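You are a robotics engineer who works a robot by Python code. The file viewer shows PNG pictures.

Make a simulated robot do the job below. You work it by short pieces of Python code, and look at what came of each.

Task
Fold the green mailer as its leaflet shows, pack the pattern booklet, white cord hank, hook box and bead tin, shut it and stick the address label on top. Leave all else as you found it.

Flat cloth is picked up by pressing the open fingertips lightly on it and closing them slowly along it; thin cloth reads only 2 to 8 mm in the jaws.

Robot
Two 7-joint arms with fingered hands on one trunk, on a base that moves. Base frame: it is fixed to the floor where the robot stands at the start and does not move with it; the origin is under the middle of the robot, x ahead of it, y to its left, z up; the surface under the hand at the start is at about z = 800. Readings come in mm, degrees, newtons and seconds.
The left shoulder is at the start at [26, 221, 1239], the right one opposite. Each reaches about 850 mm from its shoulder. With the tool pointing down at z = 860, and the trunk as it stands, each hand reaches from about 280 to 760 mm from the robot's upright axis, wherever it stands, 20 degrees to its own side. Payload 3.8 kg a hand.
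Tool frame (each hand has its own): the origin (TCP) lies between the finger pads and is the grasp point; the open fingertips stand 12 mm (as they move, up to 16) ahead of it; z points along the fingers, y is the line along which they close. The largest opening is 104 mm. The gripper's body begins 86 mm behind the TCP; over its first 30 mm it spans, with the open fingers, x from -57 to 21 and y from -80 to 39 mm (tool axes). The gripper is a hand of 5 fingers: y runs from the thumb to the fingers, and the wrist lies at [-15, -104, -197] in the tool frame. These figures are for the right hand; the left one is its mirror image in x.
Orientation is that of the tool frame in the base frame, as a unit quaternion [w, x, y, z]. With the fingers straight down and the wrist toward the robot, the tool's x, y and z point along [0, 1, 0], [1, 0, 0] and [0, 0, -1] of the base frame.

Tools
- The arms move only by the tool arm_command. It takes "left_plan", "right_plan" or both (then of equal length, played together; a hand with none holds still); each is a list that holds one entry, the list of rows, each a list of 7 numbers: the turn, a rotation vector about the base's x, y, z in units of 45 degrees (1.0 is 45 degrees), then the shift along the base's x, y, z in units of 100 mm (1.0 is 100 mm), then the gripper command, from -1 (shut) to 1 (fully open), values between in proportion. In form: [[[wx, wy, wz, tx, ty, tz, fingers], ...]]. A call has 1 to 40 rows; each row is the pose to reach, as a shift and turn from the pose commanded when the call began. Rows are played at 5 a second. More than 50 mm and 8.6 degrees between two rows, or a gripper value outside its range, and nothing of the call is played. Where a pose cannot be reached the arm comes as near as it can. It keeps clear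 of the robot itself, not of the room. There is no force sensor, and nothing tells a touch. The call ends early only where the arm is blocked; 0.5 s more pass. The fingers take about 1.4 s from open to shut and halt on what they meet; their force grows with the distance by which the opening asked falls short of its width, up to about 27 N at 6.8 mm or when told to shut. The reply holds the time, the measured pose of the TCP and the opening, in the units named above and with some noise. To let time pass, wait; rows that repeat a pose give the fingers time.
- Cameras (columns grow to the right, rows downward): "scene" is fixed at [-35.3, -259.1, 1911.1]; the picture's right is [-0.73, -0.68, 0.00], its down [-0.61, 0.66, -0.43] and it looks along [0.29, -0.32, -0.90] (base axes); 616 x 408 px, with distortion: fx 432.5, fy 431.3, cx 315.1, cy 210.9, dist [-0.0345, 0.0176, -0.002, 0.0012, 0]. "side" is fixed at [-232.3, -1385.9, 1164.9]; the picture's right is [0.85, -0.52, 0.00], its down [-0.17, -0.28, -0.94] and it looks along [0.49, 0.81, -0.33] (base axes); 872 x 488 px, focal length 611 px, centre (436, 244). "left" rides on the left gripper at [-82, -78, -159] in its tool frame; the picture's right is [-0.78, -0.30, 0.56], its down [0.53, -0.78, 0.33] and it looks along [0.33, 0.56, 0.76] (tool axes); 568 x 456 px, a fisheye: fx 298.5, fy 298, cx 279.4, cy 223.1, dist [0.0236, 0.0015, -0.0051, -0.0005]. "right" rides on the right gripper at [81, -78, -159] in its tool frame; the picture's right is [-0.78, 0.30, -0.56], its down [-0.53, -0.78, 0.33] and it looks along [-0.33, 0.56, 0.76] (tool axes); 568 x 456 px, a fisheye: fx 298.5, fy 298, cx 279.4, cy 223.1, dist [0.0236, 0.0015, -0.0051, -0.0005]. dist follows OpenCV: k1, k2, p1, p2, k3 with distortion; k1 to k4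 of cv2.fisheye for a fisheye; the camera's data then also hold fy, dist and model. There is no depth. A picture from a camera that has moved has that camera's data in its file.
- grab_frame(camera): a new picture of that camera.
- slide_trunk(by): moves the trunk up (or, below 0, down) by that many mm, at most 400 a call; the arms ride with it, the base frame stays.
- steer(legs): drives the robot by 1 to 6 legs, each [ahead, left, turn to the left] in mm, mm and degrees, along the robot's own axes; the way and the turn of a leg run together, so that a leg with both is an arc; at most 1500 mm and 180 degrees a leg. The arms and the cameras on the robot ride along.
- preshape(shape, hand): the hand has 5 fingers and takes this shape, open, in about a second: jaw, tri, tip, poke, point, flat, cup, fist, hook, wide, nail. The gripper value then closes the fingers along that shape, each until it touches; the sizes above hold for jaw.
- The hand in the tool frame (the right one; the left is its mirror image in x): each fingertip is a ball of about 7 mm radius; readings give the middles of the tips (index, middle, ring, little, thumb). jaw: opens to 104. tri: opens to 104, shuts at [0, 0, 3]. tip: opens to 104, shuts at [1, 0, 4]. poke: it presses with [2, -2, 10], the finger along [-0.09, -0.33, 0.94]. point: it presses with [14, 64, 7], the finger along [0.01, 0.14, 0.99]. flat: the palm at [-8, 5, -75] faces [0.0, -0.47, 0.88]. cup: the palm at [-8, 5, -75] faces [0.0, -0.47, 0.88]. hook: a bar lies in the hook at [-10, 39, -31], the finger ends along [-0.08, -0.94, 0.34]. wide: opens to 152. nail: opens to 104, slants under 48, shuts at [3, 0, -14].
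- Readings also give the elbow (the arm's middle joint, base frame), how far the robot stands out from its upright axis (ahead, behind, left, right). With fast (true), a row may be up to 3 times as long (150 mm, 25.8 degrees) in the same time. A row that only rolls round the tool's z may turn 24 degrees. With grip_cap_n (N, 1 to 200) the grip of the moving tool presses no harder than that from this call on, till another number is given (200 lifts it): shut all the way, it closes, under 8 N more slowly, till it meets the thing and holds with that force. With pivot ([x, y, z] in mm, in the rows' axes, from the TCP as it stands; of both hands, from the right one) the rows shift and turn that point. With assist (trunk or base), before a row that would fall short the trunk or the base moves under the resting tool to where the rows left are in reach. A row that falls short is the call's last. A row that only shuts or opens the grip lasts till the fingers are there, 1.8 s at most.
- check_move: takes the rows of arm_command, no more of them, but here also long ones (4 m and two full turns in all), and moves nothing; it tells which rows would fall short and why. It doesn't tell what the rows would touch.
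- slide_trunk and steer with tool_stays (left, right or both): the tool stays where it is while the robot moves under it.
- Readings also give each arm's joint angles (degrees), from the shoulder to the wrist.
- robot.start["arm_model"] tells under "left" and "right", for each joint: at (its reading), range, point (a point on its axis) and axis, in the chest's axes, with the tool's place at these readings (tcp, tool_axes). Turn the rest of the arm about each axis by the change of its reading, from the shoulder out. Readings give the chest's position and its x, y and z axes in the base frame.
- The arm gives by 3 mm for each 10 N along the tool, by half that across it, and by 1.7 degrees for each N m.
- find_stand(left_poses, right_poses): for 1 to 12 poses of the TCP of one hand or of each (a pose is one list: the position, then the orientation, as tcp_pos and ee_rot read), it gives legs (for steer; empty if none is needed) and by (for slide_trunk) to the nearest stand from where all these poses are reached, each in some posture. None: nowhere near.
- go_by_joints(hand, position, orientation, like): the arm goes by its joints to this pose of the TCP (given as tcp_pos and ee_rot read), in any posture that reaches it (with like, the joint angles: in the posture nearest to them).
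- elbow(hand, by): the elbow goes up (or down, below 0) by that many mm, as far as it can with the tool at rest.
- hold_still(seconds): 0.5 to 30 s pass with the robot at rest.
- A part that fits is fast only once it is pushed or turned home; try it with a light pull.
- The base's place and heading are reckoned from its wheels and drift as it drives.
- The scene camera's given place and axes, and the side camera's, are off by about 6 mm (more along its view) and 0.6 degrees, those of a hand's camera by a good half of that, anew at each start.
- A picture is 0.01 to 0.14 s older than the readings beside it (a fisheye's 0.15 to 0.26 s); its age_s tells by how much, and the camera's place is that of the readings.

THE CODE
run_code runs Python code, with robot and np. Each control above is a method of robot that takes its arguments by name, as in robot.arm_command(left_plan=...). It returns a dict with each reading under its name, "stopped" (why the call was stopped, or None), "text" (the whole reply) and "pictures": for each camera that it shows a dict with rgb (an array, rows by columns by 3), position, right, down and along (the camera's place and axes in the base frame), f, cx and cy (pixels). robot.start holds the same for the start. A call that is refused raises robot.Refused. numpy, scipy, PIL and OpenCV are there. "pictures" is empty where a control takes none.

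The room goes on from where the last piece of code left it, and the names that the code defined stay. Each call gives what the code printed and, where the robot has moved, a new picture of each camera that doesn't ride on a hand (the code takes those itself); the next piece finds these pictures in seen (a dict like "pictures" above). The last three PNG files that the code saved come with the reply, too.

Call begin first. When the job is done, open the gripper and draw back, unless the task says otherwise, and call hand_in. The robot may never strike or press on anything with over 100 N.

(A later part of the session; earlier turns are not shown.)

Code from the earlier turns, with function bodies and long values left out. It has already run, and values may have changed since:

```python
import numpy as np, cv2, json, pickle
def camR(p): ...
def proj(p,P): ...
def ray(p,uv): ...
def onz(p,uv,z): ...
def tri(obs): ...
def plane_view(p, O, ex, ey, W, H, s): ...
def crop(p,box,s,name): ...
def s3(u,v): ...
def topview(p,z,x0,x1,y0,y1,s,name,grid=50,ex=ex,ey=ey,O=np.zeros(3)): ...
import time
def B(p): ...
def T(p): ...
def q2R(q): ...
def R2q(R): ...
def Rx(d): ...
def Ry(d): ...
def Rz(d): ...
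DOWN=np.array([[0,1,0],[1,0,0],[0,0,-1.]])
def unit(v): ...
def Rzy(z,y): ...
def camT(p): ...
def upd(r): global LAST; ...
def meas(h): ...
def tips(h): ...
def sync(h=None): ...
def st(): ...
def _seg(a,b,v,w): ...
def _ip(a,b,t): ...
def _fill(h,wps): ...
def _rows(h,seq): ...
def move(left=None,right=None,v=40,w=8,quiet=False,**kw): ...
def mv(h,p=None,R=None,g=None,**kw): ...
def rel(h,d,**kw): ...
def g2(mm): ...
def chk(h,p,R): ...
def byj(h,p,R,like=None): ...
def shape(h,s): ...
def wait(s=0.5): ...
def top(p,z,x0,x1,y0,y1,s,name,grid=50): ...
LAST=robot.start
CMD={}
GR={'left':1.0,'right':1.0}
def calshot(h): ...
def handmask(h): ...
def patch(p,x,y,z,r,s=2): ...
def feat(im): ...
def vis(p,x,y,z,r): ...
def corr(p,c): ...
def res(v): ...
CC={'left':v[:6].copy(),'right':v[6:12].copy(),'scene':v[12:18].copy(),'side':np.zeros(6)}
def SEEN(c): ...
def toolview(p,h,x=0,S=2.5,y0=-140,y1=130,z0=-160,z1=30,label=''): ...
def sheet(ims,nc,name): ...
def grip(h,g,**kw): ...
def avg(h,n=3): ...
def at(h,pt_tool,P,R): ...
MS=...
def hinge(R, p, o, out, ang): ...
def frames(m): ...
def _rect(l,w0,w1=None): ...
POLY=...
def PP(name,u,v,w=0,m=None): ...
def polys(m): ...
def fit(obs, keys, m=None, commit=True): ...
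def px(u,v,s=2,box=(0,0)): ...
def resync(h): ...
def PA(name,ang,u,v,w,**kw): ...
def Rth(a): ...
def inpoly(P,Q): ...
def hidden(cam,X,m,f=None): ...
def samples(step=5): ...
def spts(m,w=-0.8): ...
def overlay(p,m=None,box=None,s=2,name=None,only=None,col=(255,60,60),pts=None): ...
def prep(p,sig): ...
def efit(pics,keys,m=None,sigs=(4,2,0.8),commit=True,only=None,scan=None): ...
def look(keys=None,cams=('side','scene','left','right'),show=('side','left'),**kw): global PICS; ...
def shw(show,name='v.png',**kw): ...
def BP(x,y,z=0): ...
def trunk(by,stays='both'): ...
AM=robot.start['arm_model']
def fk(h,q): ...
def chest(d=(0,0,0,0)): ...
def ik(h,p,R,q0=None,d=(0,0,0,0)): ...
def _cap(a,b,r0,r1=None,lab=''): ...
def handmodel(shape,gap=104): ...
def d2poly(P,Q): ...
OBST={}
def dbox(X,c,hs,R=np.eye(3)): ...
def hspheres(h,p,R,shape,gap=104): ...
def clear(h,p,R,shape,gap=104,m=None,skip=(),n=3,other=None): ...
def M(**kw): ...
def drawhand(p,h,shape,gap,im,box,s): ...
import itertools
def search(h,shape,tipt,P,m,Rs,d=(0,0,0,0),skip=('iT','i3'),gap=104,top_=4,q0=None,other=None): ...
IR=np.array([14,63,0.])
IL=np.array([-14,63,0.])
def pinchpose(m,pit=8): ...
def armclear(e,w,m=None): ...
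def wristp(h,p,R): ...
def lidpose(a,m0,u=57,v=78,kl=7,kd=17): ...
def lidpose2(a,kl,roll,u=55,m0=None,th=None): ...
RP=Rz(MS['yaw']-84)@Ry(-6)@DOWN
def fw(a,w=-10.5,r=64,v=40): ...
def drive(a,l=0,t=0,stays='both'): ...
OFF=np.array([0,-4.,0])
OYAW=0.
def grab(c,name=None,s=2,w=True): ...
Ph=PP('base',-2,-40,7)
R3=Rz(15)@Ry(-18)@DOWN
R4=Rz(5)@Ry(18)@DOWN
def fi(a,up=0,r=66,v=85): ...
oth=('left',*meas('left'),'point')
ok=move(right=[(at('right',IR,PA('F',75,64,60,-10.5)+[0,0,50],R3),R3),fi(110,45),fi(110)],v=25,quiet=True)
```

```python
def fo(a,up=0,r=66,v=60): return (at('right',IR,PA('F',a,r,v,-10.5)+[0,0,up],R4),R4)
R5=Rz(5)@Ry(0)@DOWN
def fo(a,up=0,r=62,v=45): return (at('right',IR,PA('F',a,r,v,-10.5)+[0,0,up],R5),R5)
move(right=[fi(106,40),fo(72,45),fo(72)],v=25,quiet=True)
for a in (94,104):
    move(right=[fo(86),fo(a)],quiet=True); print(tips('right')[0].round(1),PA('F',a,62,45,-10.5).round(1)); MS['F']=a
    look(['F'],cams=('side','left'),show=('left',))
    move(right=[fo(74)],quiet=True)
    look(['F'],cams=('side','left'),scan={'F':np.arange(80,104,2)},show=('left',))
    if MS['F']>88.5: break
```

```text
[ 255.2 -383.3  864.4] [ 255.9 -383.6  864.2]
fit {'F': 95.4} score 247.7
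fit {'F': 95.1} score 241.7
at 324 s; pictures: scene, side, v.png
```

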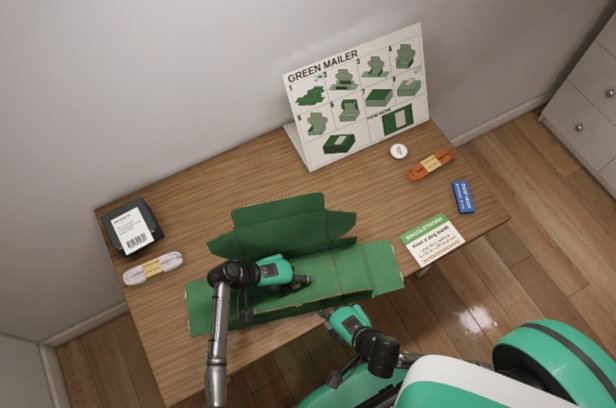

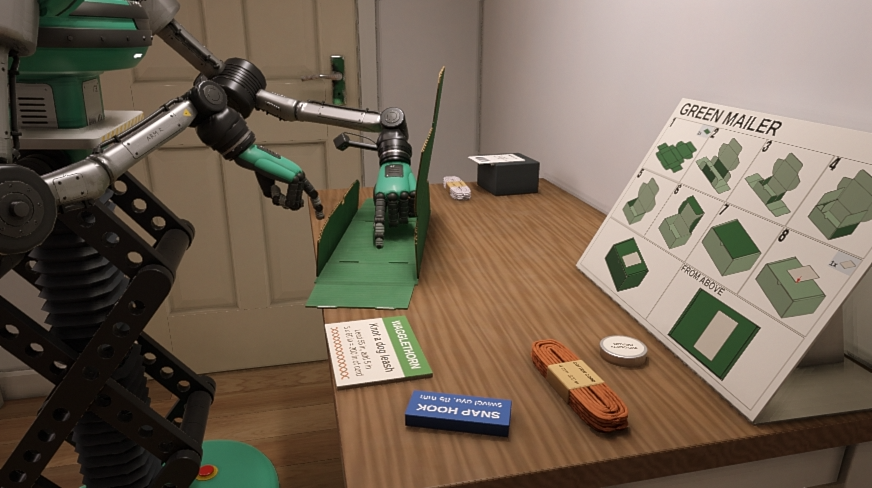

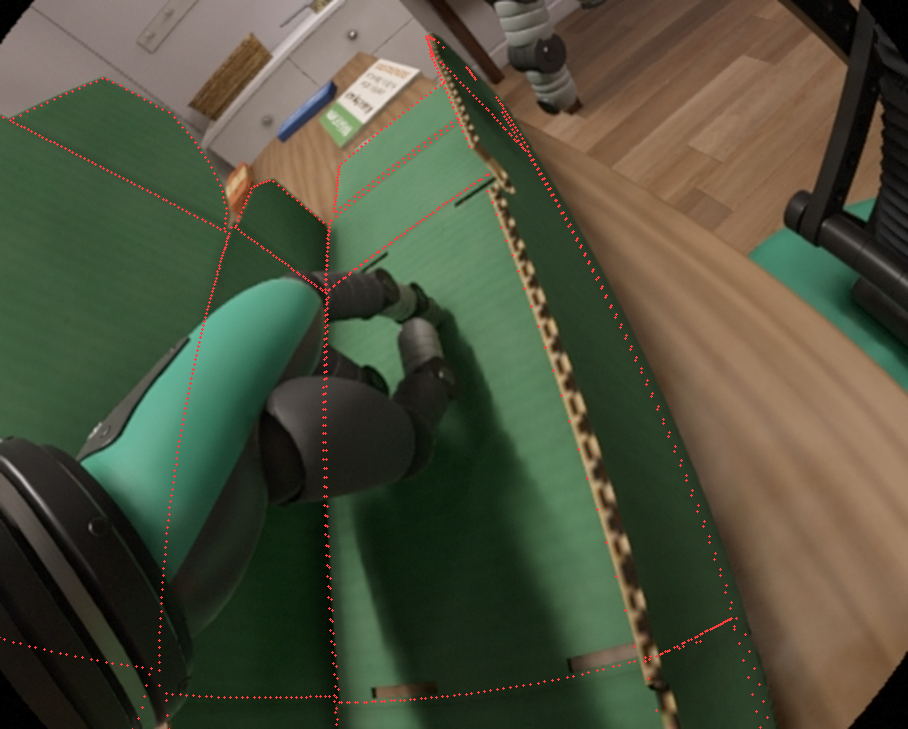

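```python
move(right=[fo(74,45),fi(110,45),fi(110)],v=25,quiet=True)
move(right=[fi(100),fi(92),fi(87)],quiet=True); print(tips('right')[0].round(1),PA('F',87,66,85,7.3).round(1),LAST['right_fingertips'][0]); MS['F']=88
look(['F'],cams=('side','left'),show=('left',),scan={'F':np.arange(76,100,2)})
move(right=[fi(104),fi(104,45)],quiet=True)
look(['x','y','yaw','F','Bk','lid','eFL','eFR','eBL','eBR'],show=('scene','right'))
```

```text
[ 256.4 -424.2  868.9] [ 254.6 -424.8  868.1] [14.0, 62.9, -0.4]
fit {'F': 84.7} score 261.2
fit {'x': 344.3, 'y': -362.2, 'yaw': -15.7, 'F': 86.1, 'Bk': 89.1, 'lid': -7.2, 'eFL': 0.3, 'eFR': 0.0, 'eBL': 0.4, 'eBR': -1.5} score 632.2
at 329 s; pictures: scene, side, v.png
```

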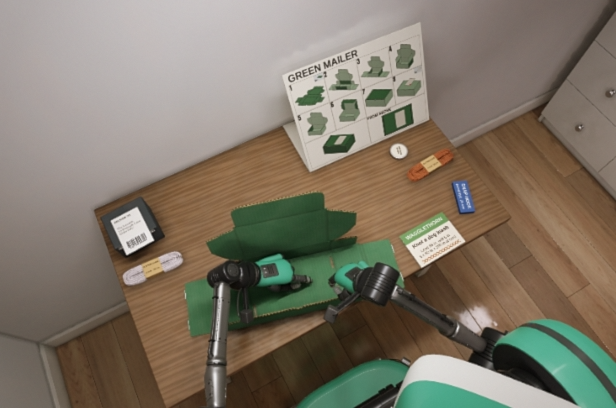

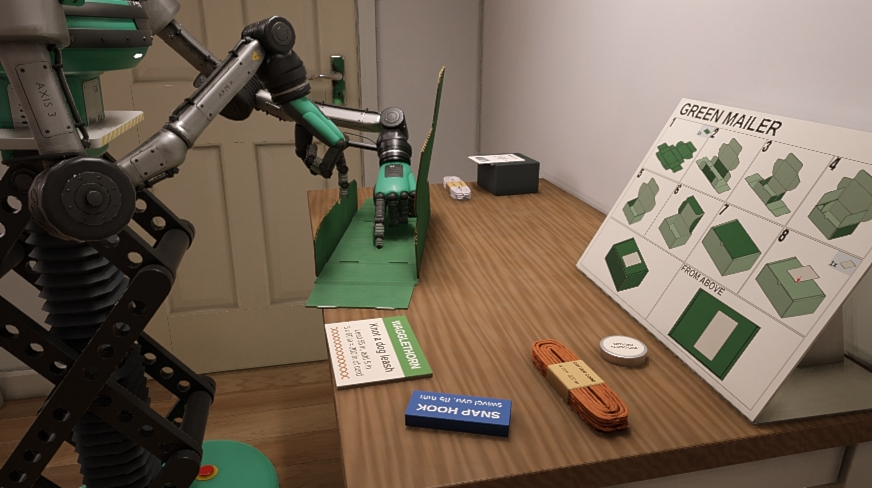

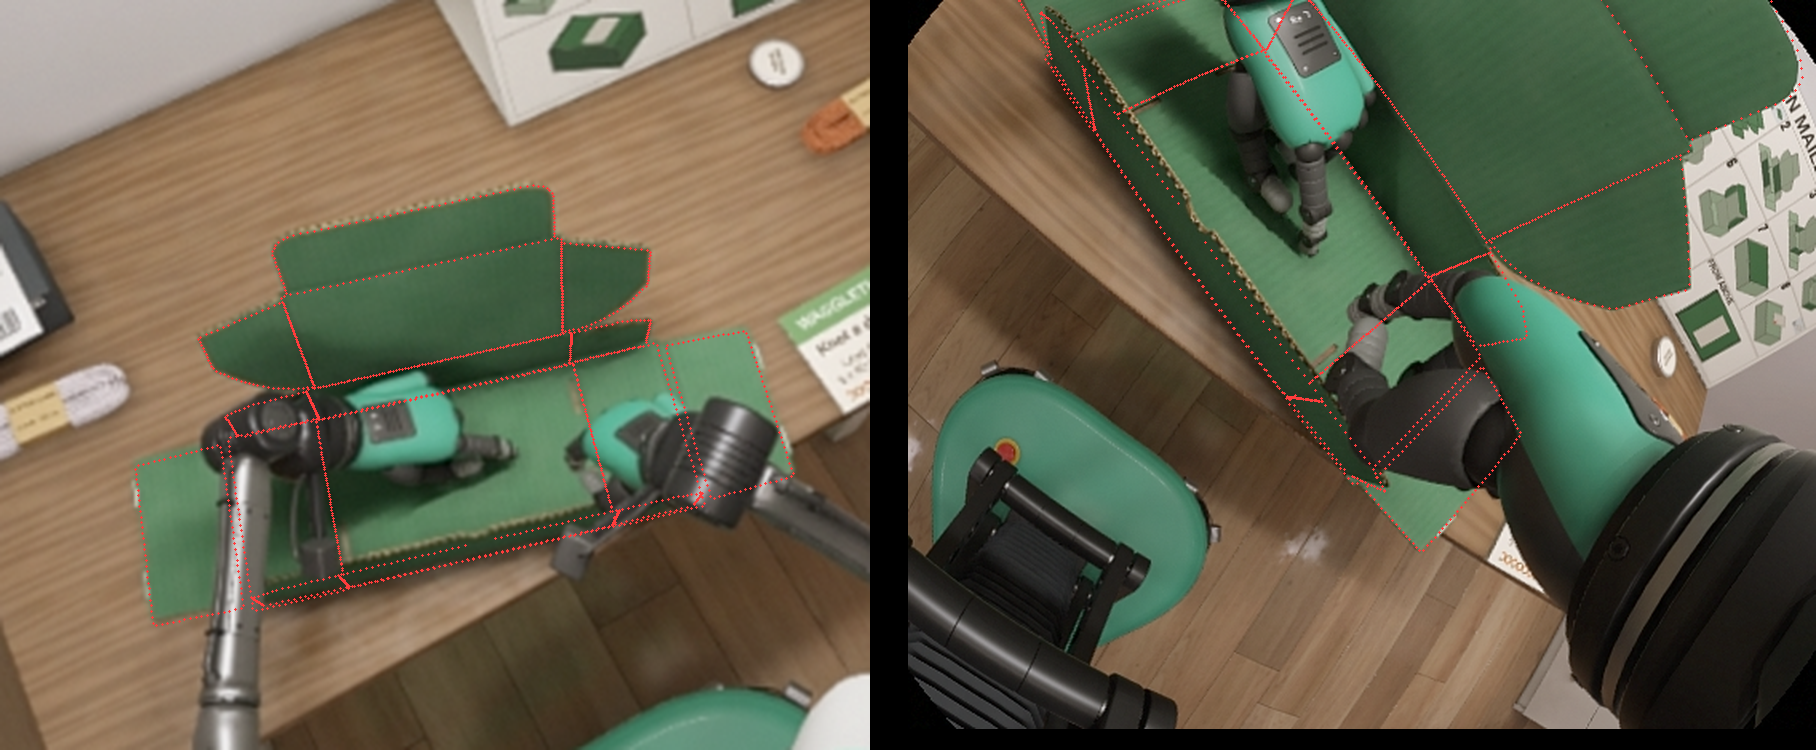

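```python
lib6=r'''
def shoulder(h,d=(0,0,0,0)):
    c,C=chest(d); return c+C@np.array(AM[h]['point'][1])
def clear_batch(h,Ps,Rs,shape,gap,m,skip,other=None,ignore=()):
    S,lab=handmodel(shape,gap); X0=S[:,:3]*([1,1,1] if h=='right' else [-1,1,1]); r=S[:,3]
    X=(np.einsum('nij,kj->nki',Rs,X0)+Ps[:,None]).reshape(-1,3); n=len(Ps); rr=np.tile(r,n); keep=np.tile(~np.isin(lab,skip),n); best=np.full(len(X),99.); f=frames(m)
    for k,P in POLY.items():
        if k in ignore: continue
        Rk,pk=f[k]; Q=(X-pk)@Rk; lo=P.min(0)-25; hi=P.max(0)+25
        s=keep&(abs(Q[:,2])<rr+25)&((Q[:,:2]>lo-rr[:,None])&(Q[:,:2]<hi+rr[:,None])).all(1)
        if s.any(): best[s]=np.minimum(best[s],np.hypot(d2poly(P,Q[s,:2]),Q[s,2]+1.5)-1.5-rr[s])
    for k,o in OBST.items():
        d=dbox(X,*o)-rr-(0 if k=='table' else 10)
        if k=='table': d=np.where(keep,d,99)
        best=np.minimum(best,d)
    if other is not None:
        from scipy.spatial import cKDTree
        X2,r2,_=hspheres(*other); d,i=cKDTree(X2).query(X,k=6); best=np.minimum(best,(d-r2[i]).min(1)-rr-5)
    return best.reshape(n,-1).min(1)
def plan(h,shape,tipt,path,grid,gap=104,skip=('iT','i3'),other=None,cap=10,wr=0.06,yaw0=None,pref=None,show=True,d=(0,0,0,0),q0=None):
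    sg=1 if h=='right' else -1; yaw0=MS['yaw'] if yaw0 is None else yaw0
    G=np.array(list(itertools.product(*grid)),float)
    Rs=np.array([Rz(yaw0+sg*y)@Ry(-p)@Rx(sg*r)@DOWN for y,p,r in G]); sh=shoulder(h,d); C=[]
    for P,m in path:
        Ps=P-Rs@tipt; c=clear_batch(h,Ps,Rs,shape,gap,m,skip,other)
        W=Ps+Rs@np.array([-15.*sg,-104,-197]); dv=W-sh; L=np.linalg.norm(dv,axis=1); ax=Rs@unit([0,0.6457,0.7636])
        ang=np.degrees(np.arccos((dv*ax).sum(1)/L))
        o=T(list(LAST['robot x, y, heading'][:2])+[0])+[d[0],d[1],0]; near=np.hypot(np.maximum(W[:,0]-o[0]-60,0),np.maximum(abs(W[:,1]-o[1])-110,0))
        cost=-np.minimum(c,cap)+np.maximum(-c,0)*2+np.maximum(L-585,0)*0.6+np.maximum(280-L,0)*0.5+np.maximum(ang-88,0)*0.4+np.maximum(100-near,0)*0.3
        if pref is not None: cost=cost+0.015*np.abs(G-pref).sum(1)
        C.append(cost)
    tr=np.einsum('aij,bij->ab',Rs,Rs); A=np.degrees(np.arccos(np.clip((tr-1)/2,-1,1))); Dm=wr*A+0.004*A**2
    acc=C[0]; bp=[]
    for c in C[1:]:
        t=acc[:,None]+Dm; bp.append(t.argmin(0)); acc=t.min(0)+c
    i=int(acc.argmin()); idx=[i]
    for b in bp[::-1]: i=int(b[i]); idx.append(i)
    idx=idx[::-1]; out=[]; q=q0
    for (P,m),i in zip(path,idx):
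        p=P-Rs[i]@tipt; out.append((p,Rs[i]))
        if show:
            q,e,pts=ik(h,p,Rs[i],q,d); print(G[i].astype(int).tolist(),clear(h,p,Rs[i],shape,gap,m,skip,1,other)[0],q.round().astype(int).tolist(),'e%d'%e,armclear(pts[3],pts[5],m)[0])
    return out
def earpath(name,angs,r=52,hgt=38,m0=None,w=-10.5,now=0):
    sg={'eFL':1,'eFR':-1,'eBL':-1,'eBR':1}[name]; out=[]
    for a in angs:
        m={**(m0 or MS),name:a}; P=PP(name,r,sg*hgt,w,m); m[name]=max(a,now); out.append((P,m))
    return out
'''
open('lib6.py','w').write(lib6); exec(lib6)
oth=('left',*meas('left'),'point'); GRID=(range(-15,136,15),(-20,-10,0,10,20),(-20,0,20))
t0=time.time(); m0=M(F=90)
pFR=plan('right','point',IR,earpath('eFR',(-15,0,20,40,60,80,100,118,135),m0=m0),GRID,other=oth,pref=(45,0,0)); print(time.time()-t0)
m0=M(F=90,eFR=93)
pBR=plan('right','point',IR,earpath('eBR',(-15,0,20,40,60,80,100,118,135),m0=m0),GRID,other=oth,pref=(60,0,0))
```

```text
[60, 20, -20] (21.1, 'eFR', 'i2') [-45, 44, -13, 130, -18, -15, 19] e0 (214.9, 'iR')
[60, 20, -20] (7.9, 'eFR', 'i2') [-43, 46, -13, 129, -16, -15, 19] e0 (206.7, 'iR')
[60, 20, -20] (9.1, 'eFR', 'i2') [-39, 48, -14, 128, -13, -16, 20] e0 (194.7, 'iR')
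[60, 20, -20] (9.1, 'eFR', 'i2') [-33, 49, -17, 126, -11, -18, 20] e0 (182.5, 'iR')
[60, 20, 0] (8.1, 'eFR', 'i2') [1, 70, -47, 117, 18, -5, 28] e0 (159.1, 'iR')
[60, 20, 20] (9.5, 'eFR', 'i2') [45, 68, -90, 102, -9, 17, 79] e0 (121.9, 'table')
[60, 20, 20] (10.1, 'eFR', 'i2') [47, 66, -92, 102, -10, 15, 81] e0 (120.2, 'table')
[60, 20, 20] (9.6, 'eFR', 'i2') [48, 64, -93, 102, -10, 13, 82] e0 (119.8, 'table')
[60, 20, 20] (8.1, 'eFR', 'i2') [48, 63, -93, 103, -10, 10, 82] e0 (119.3, 'iR')
2.201982021331787
[75, 10, 20] (12.6, 'eBR', 'tT') [29, 22, -4, 59, 72, -86, -66] e0 (151.2, 'orange')
[75, 10, 20] (4.3, 'eBR', 'i2') [26, 22, -3, 63, 72, -87, -65] e0 (153.2, 'table')
[75, 20, 20] (6.7, 'eBR', 'i2') [20, 21, 2, 63, 79, -86, -73] e0 (117.4, 'table')
[75, 20, 20] (8.9, 'eBR', 'i2') [16, 20, 3, 69, 79, -86, -71] e0 (117.6, 'table')
[75, 20, 20] (9.9, 'eBR', 'i2') [13, 19, 3, 74, 79, -85, -69] e0 (117.8, 'table')
[60, 20, 20] (10.1, 'eBR', 'i2') [-1, 14, 7, 92, 72, -73, -58] e0 (118.0, 'table')
[60, 20, 20] (9.5, 'eBR', 'i2') [-1, 12, 6, 92, 71, -71, -57] e0 (118.0, 'table')
[60, 20, 20] (8.0, 'eBR', 'i2') [0, 11, 4, 92, 69, -70, -56] e0 (118.0, 'table')
[60, 20, 20] (5.8, 'eBR', 'i2') [2, 10, 3, 90, 68, -69, -55] e0 (117.9, 'table')
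at 329 s; pictures: none, as the robot has not moved
```

```python
def chkpath(h,shape,wps,gap=104,m=None,skip=(),other=None):
    a=CMD[h]; worst=(99,)
    for w in wps:
        b=(np.array(w[0],float),w[1] if w[1] is not None else a[1]); n=_seg(a,b,10,5)
        for t in np.linspace(0,1,n+1)[1:]:
            p,R,_=_ip((*a,0),(*b,0),t); c=clear(h,p,R,shape,gap,m,skip,1,other)[0]; worst=min(worst,c)
        a=b
    return worst
def up(w,d): return (w[0]+np.array(d,float),w[1])
def oth(h): 
    o='left' if h=='right' else 'right'; return (o,*meas(o),LAST[o+'_shape'],max(0,(GR[o]+1)*52))
GRID=(range(-15,136,15),(-20,-10,0,10),(-20,-10,0,10,20))
pFR=plan('right','point',IR,earpath('eFR',(-20,0,20,40,60,80,100,118,135),m0=M(F=89)),GRID,other=oth('right'),pref=(45,0,0))
app=[up(pFR[0],[0,0,80]),pFR[0]]; c=chkpath('right','point',app,other=oth('right')); print(c)
if c[0]>1 and move(right=app,quiet=True):
    move(right=pFR[1:],v=15,quiet=True); MS['eFR']=133
    look(['x','y','yaw','F','eFR'],show=('left','side'),scan={'eFR':np.arange(100,145,3)})
```

```text
[45, 10, -10] (22.0, 'eFR', 'i2') [-31, 57, -30, 138, -19, -43, 44] e0 (217.8, 'eFR')
[45, 10, -20] (6.8, 'eFR', 'i2') [-29, 52, -33, 137, -28, -50, 40] e0 (212.7, 'eFR')
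[45, 10, -20] (6.5, 'eFR', 'i2') [-25, 52, -32, 135, -24, -50, 38] e0 (216.2, 'eFR')
[45, 10, -10] (5.3, 'eFR', 'i2') [-20, 57, -30, 133, -7, -42, 39] e0 (209.7, 'iR')
[45, 10, 10] (6.0, 'eFR', 'i2') [-5, 67, -38, 124, 27, -23, 34] e0 (180.4, 'iR')
[45, 10, 20] (8.0, 'eFR', 'i2') [9, 68, -50, 116, 57, -16, 15] e0 (161.8, 'iR')
[45, 10, 20] (8.3, 'eFR', 'i2') [9, 64, -49, 116, 54, -20, 17] e0 (156.9, 'iR')
[60, 10, 20] (8.4, 'eFR', 'i2') [13, 57, -44, 106, 87, -33, -26] e0 (154.2, 'iR')
[60, 10, 20] (7.7, 'eFR', 'i2') [14, 55, -45, 107, 83, -33, -22] e0 (150.1, 'dR')
(13.8, 'eFR', 'iT')
NOTE None ['right hand out of reach, approached as far as the arm can: row 3 (row 3: joint 4 at its end (1 is at the shoulder); short by 14.0 mm and 5.0 degrees)']
at 331 s; pictures: scene, side
```

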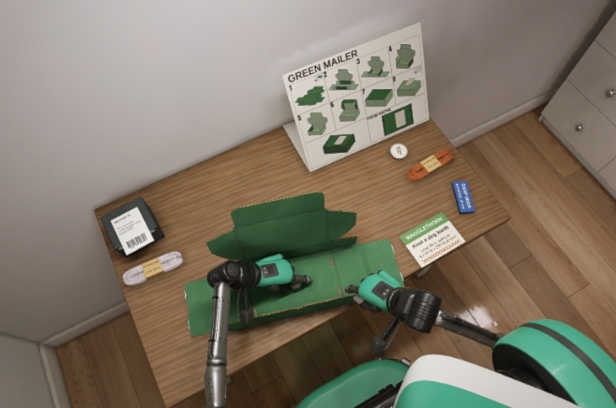

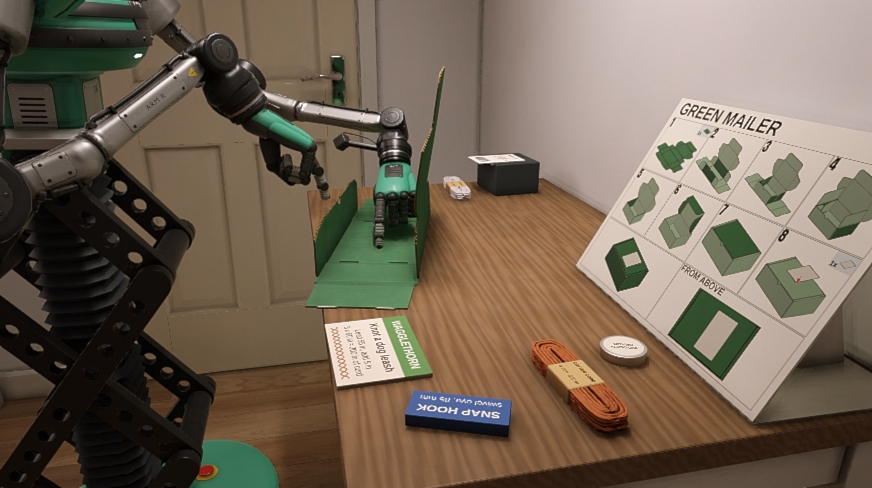

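```python
mv('right',CMD['right'][0]+[10,0,0],quiet=True)
trunk(50)
app=[up(pFR[0],[5,0,62]),pFR[0]]; c=chkpath('right','point',app,other=oth('right')); print(c)
if c[0]>1 and move(right=app,quiet=True):
    move(right=pFR[1:],v=15,quiet=True); MS['eFR']=133
    look(['x','y','yaw','F','eFR'],show=('left','side'),scan={'eFR':np.arange(100,145,3)})
```

```text
None [-383.0, 73.0] []
left p [ 360.4 -340.8  798.9] err [ 2.4 -0.3  4.2] ang 1.5 gap 96.1 point q [40, 10, -44, 44, 81, -70, -94] elb [ 106. -121. 1105.]
right p [ 199.2 -485.2  919.9] err [ 1.2  0.7 -0.3] ang 0.1 gap 0.1 point q [-10, 30, -30, 135, 3, -79, 25] elb [-124. -730. 1051.]
(10.7, 'eFR', 'iT')
fit {'x': 376.1, 'y': -343.4, 'yaw': -2.6, 'F': 95.8, 'eFR': 113.0} score 547.0
at 339 s; pictures: scene, side, v.png
```

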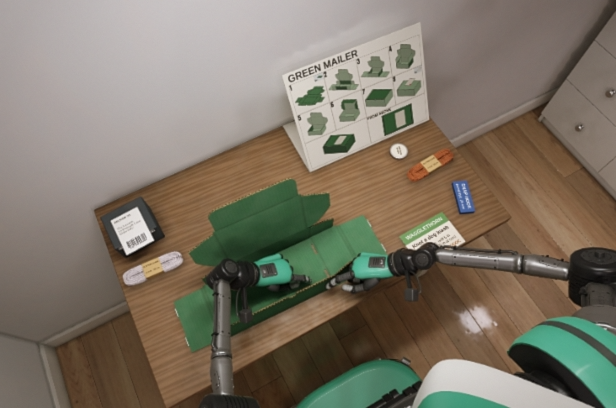

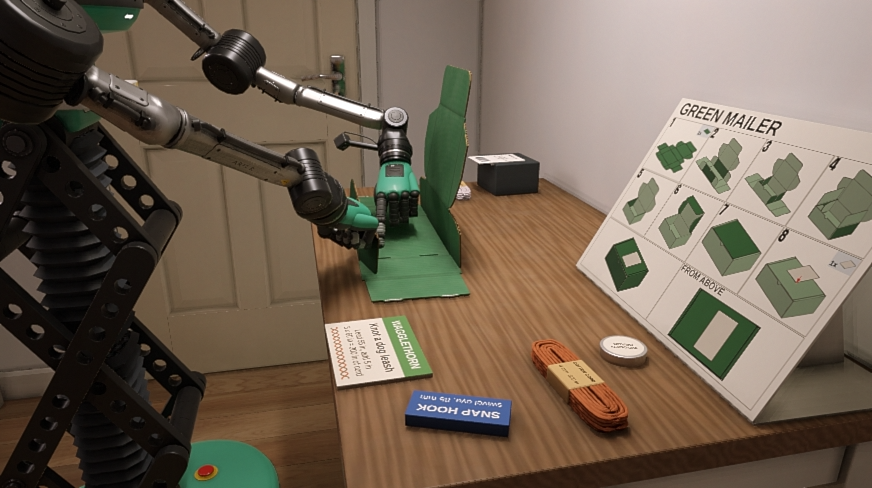

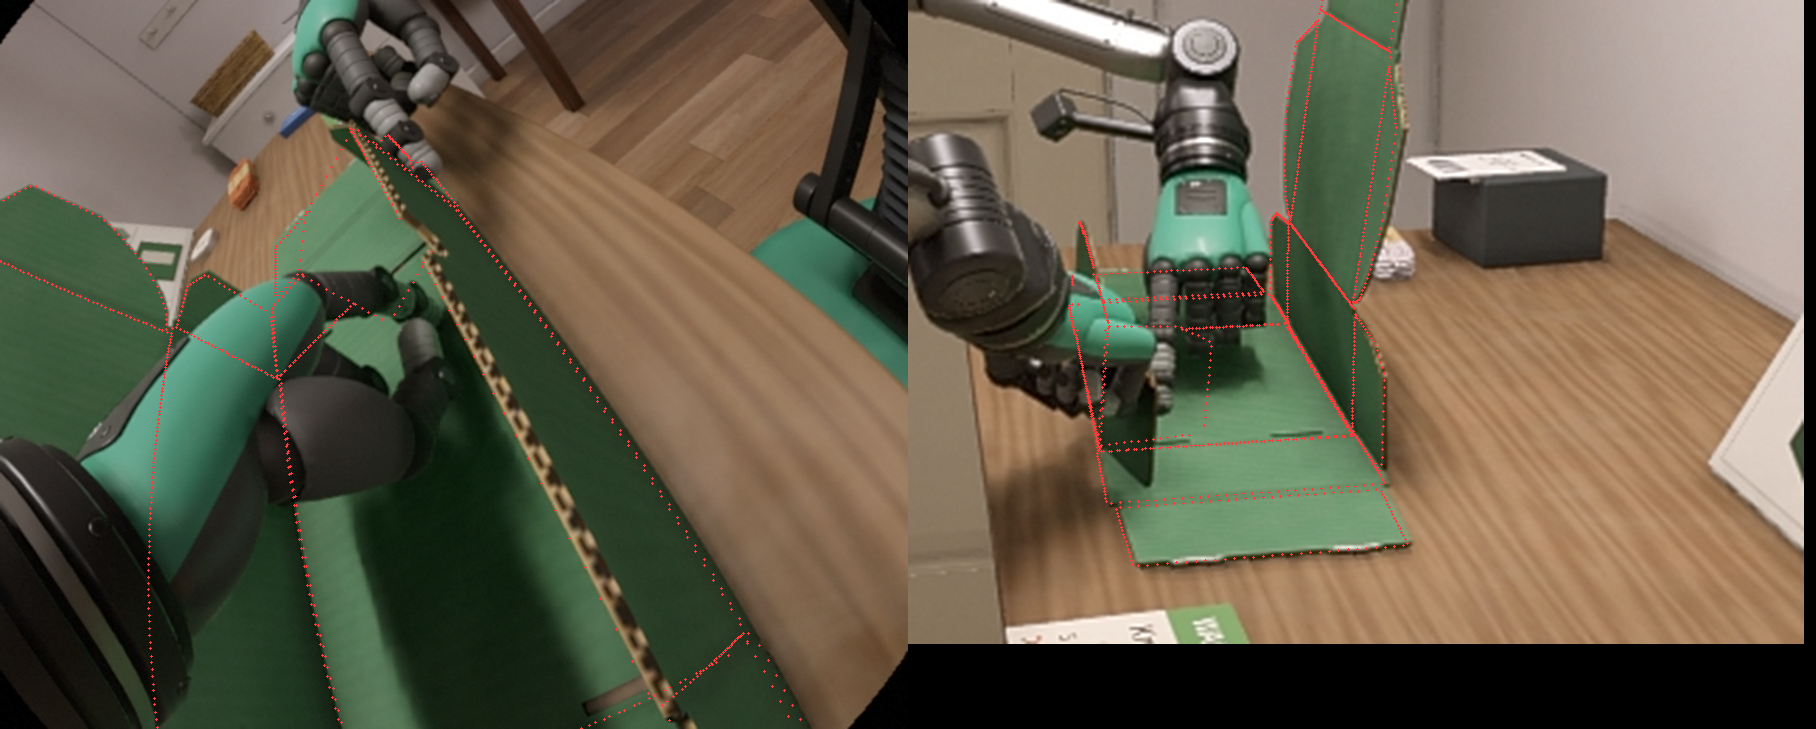

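```python
move(right=[up(CMD['right'],[-45,-25,0]),up(CMD['right'],[-55,-60,50])],quiet=True)
MS['eFR']=20
look(['x','y','yaw','F','eFR','Bk','lid'],show=('scene','right'),scan={'eFR':np.arange(0,60,3),'F':np.arange(84,104,2)})
Rb,pb=frames(MS)['base']; print((tips('left')[0]-pb)@Rb)
```

```text
fit {'x': 374.0, 'y': -345.6, 'yaw': -2.7, 'F': 94.5, 'eFR': 1.6, 'Bk': 88.4, 'lid': -7.5} score 596.8
[-36.16078451 -57.50383079   3.98378295]
at 341 s; pictures: scene, side, v.png
```

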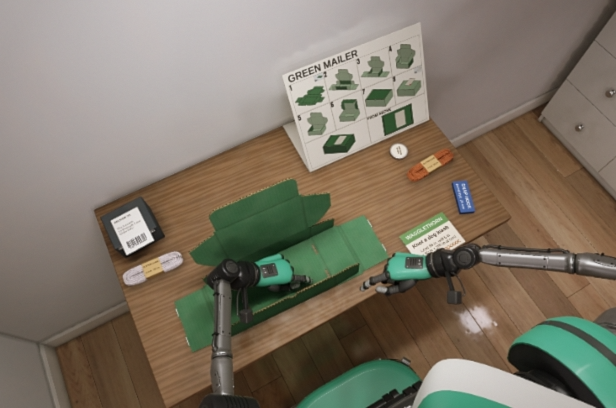

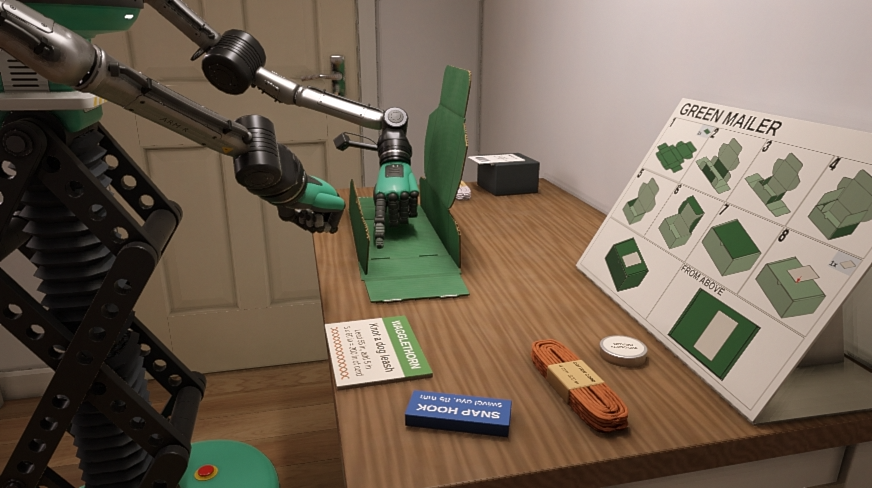

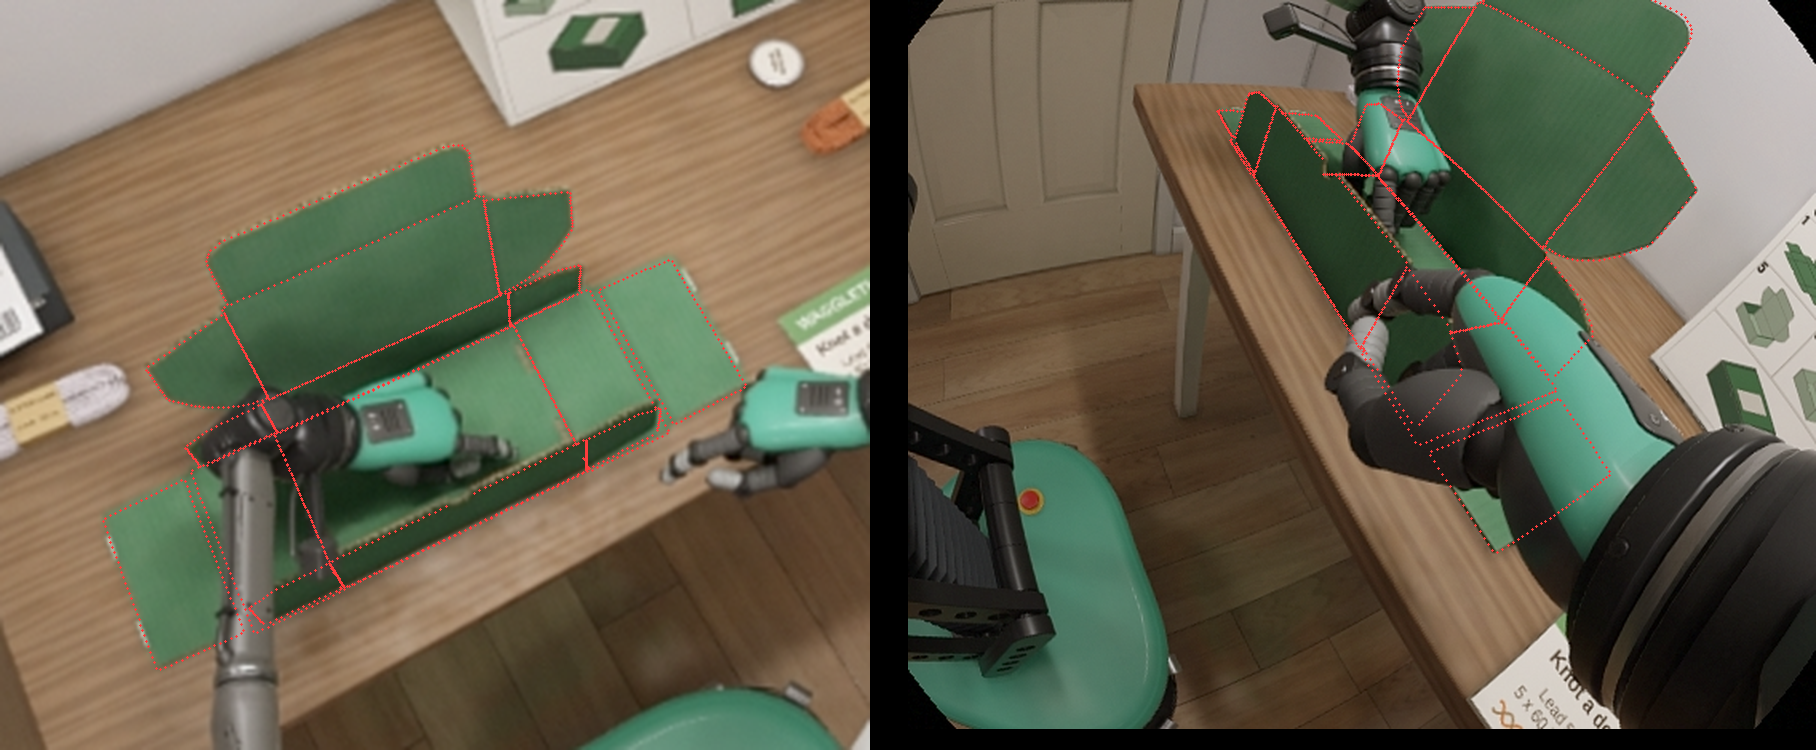

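```python
def hold(h,bx_,by_,yaw,pit=12,roll=0,ot=11,lift=14,go=True,via=None):
    sg=1 if h=='right' else -1; I=IR if h=='right' else IL
    R=Rz(MS['yaw']+yaw)@Ry(-pit)@Rx(roll)@DOWN; P=PP('base',bx_,by_,7); w=(at(h,I,P,R),R)
    q,e,pts=ik(h,*w); print('hold',clear(h,*w,'point',skip=('iT','i3'),n=4,other=oth(h))[1:],q.round().astype(int).tolist(),round(e))
    if go: move(**{h:(via if via is not None else [up(CMD[h],[0,0,lift+10])])+[up(w,[0,0,lift]),up(w,[0,0,-ot])]},v=14,quiet=True); print((tips(h)[0]-frames(MS)['base'][1])@frames(MS)['base'][0])
    return w
trunk(-30)
for roll in (-4,4): 
    w=hold('left',-66.5,-90,-96,12,roll,go=False); print(roll,clear('left',*w,'point',m=M(F=88),n=3))
```

```text
None [-353.0, 103.0] []
left p [ 359.9 -341.   799.5] err [ 1.9 -0.4  4.8] ang 1.1 gap 95.8 point q [39, 14, -44, 54, 80, -72, -88] elb [ 102. -105. 1070.]
right p [ 200.1 -546.   875.1] err [1.2 0.3 0.3] ang 0.6 gap 96.1 point q [22, 78, -63, 118, 110, -19, -39] elb [ -57. -875. 1207.]
hold [(3.3, 'table', 'iT'), (13.1, 'base', 't2'), (23.3, 'eFR', 'i2')] [36, 13, -43, 57, 83, -72, -85] 0
-4 [(0.0, 'base', 'iT'), (1.7, 'F', 'iT'), (3.3, 'table', 'iT')]
hold [(3.3, 'table', 'iT'), (12.7, 'base', 't2'), (22.9, 'eFR', 'i2')] [30, 17, -42, 67, 81, -65, -85] 0
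4 [(-0.1, 'F', 'tT'), (0.0, 'base', 'iT'), (3.3, 'table', 'iT')]
at 342 s; pictures: scene, side
```

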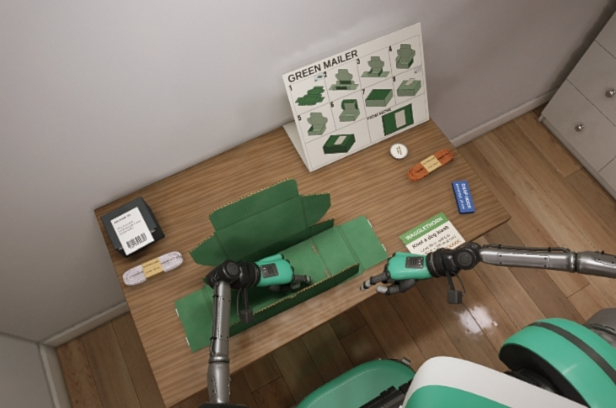

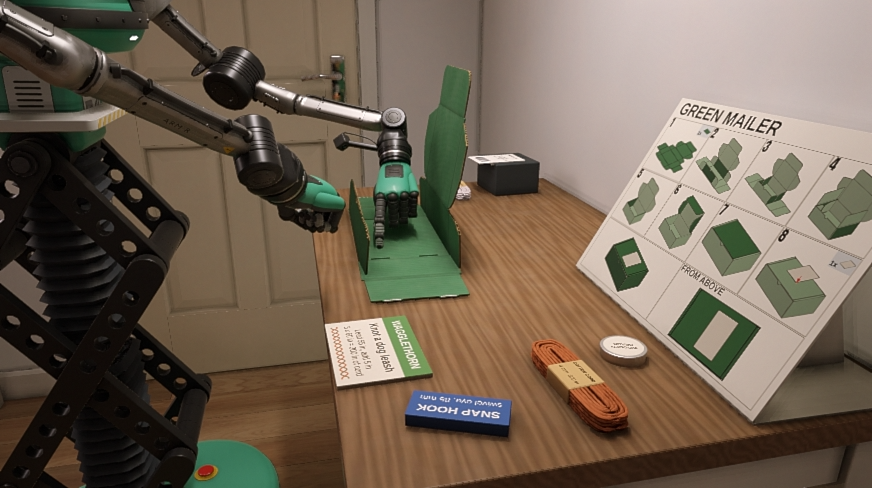

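```python
w=hold('left',-65,-90,-97,12,0)
Rr=Rz(MS['yaw']-97)@Ry(-12)@Rx(10)@DOWN; print(clear('left',at('left',IL,PP('base',-65,-90,7),Rr),Rr,'point',m=M(F=88),n=3))
mv('left',at('left',IL,PP('base',-65,-90,-4),Rr),Rr,quiet=True)
look(['x','y','yaw','F'],show=('side',))
GRID=(range(-15,136,15),(-20,-10,0,10),(-20,-10,0,10,20))
pFR=plan('right','point',IR,earpath('eFR',(-18,0,20,40,60,75),r=60,hgt=20),GRID,other=oth('right'),pref=(30,0,0))
app=[up(pFR[0],[-8,0,30]),pFR[0]]; c=chkpath('right','point',app,other=oth('right')); print(c)
if c[0]>1 and move(right=app,quiet=True):
    move(right=pFR[1:4],v=12,quiet=True); MS['eFR']=38
    look(['x','y','yaw','F','eFR'],show=('right','side'),scan={'eFR':np.arange(0,50,3)})
```

```text
hold [(3.3, 'table', 'iT'), (13.0, 'base', 't2'), (23.6, 'eFR', 'i2')] [34, 15, -43, 61, 82, -70, -86] 0
[-64.5512314  -93.10612931   3.78167453]
[(-0.7, 'F', 'tT'), (0.0, 'base', 'iT'), (3.3, 'table', 'iT')]
fit {'x': 374.1, 'y': -345.4, 'yaw': -2.6, 'F': 85.5} score 536.7
[0, 10, 20] (12.5, 'table', 'iT') [14, 65, -75, 121, 149, 42, -65] e0 (204.3, 'table')
[0, 10, 20] (4.0, 'eFR', 'i2') [17, 65, -75, 119, 152, 40, -66] e0 (192.9, 'table')
[0, 10, 20] (6.0, 'eFR', 'i2') [19, 63, -74, 117, 156, 39, -68] e0 (180.7, 'table')
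[0, 10, 20] (7.3, 'eFR', 'i2') [22, 61, -75, 115, 160, 39, -71] e0 (170.4, 'table')
[0, 10, 20] (7.6, 'eFR', 'i2') [34, 59, -85, 113, 162, 41, -68] e0 (163.0, 'table')
[0, 10, 20] (7.2, 'eFR', 'i2') [51, 55, -103, 112, 162, 44, -58] e0 (159.5, 'table')
(12.5, 'table', 'iT')
fit {'x': 373.7, 'y': -344.4, 'yaw': -2.5, 'F': 86.4, 'eFR': 39.5} score 600.6
at 350 s; pictures: scene, side, v.png
```

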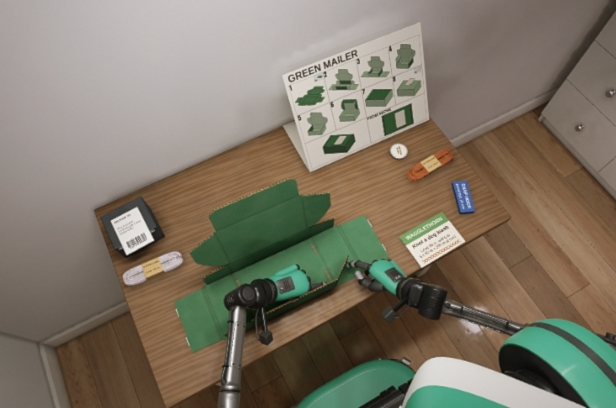

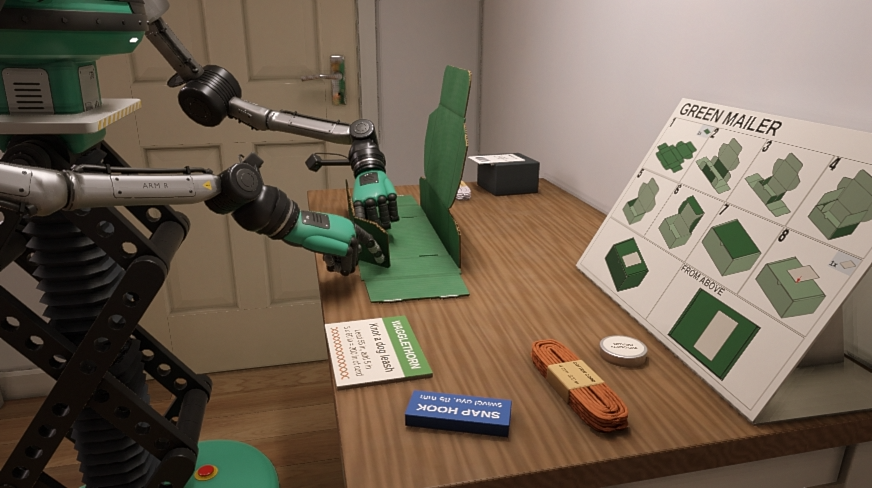

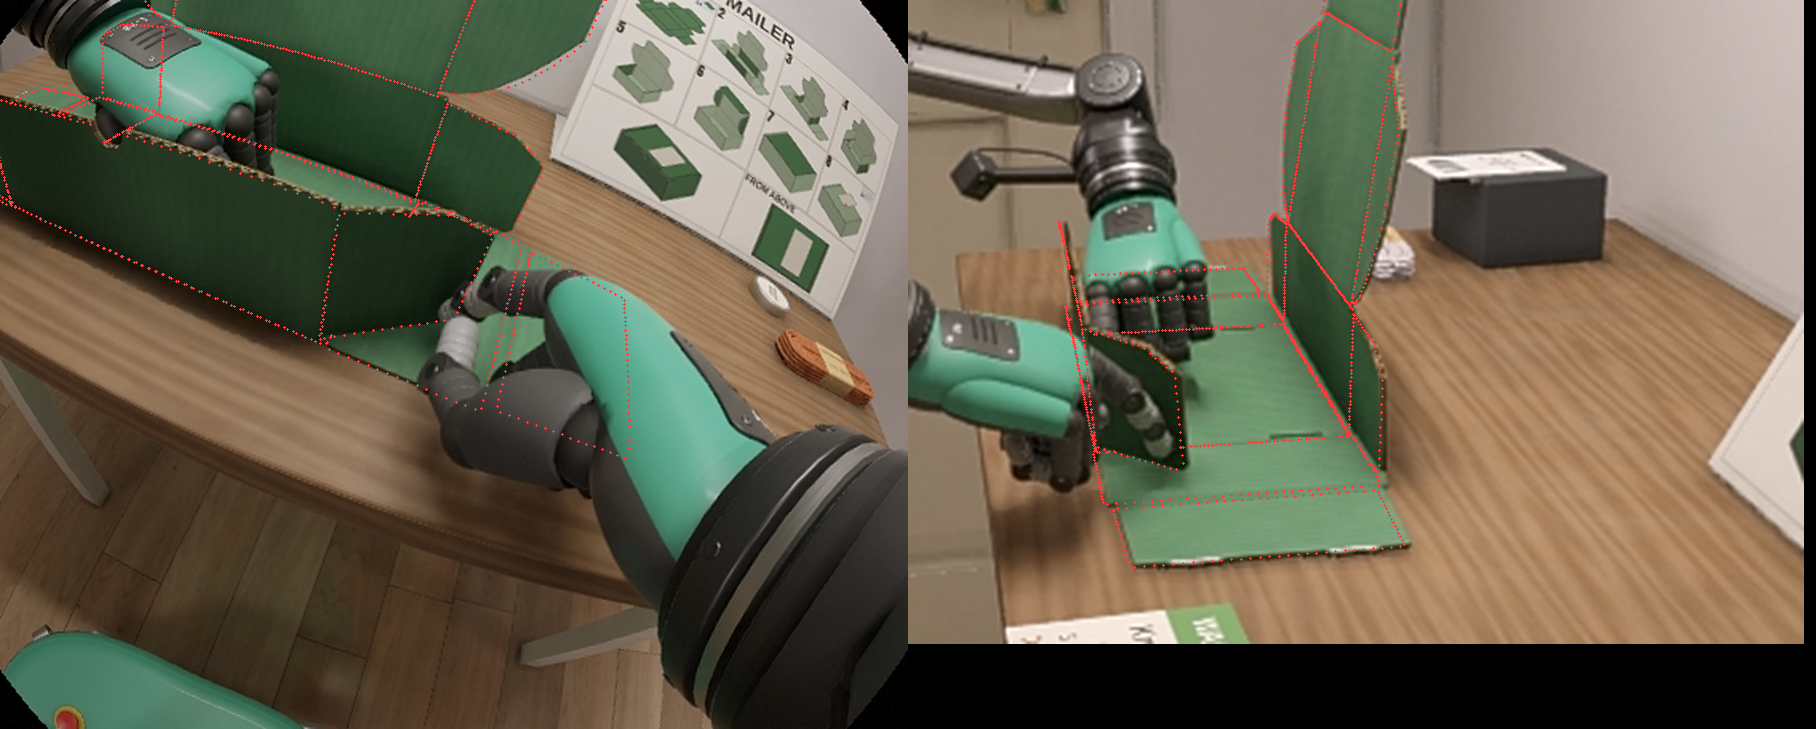

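```python
for a in (90,105,115,125,135): print(a,[c for c in clear('left',*meas('left'),'point',m=M(eFR=a),n=6) if c[1]=='eFR'])
GRID=(range(-15,136,15),(-20,-10,0,10),(-20,-10,0,10,20))
pFR=plan('right','point',IR,earpath('eFR',(40,60,80,95,108),r=60,hgt=20),GRID,other=oth('right'),pref=(30,0,10))
move(right=pFR,v=12,quiet=True); MS['eFR']=106
look(['x','y','yaw','F','eFR'],show=('right','side'),scan={'eFR':np.arange(80,120,3)}); st()
```

```text
90 [(12.7, 'eFR', 'iT')]
105 [(8.9, 'eFR', 'iT')]
115 [(5.7, 'eFR', 'iT')]
125 [(2.1, 'eFR', 'iT')]
135 [(-1.9, 'eFR', 'iT')]
[30, 10, 20] (5.5, 'eFR', 'i2') [-4, 50, -27, 102, 75, -29, -18] e0 (141.9, 'table')
[30, 10, 20] (7.3, 'eFR', 'i2') [0, 46, -28, 100, 72, -31, -16] e0 (139.9, 'table')
[30, 10, 20] (8.2, 'eFR', 'i2') [2, 43, -30, 99, 67, -33, -13] e0 (139.4, 'table')
[30, 10, 20] (8.1, 'eFR', 'i2') [4, 41, -31, 99, 63, -34, -10] e0 (139.4, 'table')
[30, 10, 20] (7.6, 'eFR', 'i2') [4, 39, -31, 99, 60, -34, -8] e0 (139.3, 'table')
fit {'x': 374.1, 'y': -345.5, 'yaw': -2.5, 'F': 86.1, 'eFR': 105.6} score 608.4
left p [ 328.7 -376.5  794.8] err [-0.1 -3.1  6.2] ang 1.7 gap 95.9 point q [27, 18, -40, 71, 80, -62, -90] elb [  52.  -78. 1036.]
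right p [ 304.4 -486.2  811.7] err [1.5 2.  1.9] ang 0.3 gap 0.0 point q [36, 56, -76, 100, 50, -14, 28] elb [  12. -822. 1131.]
at 353 s; pictures: scene, side, v.png
```

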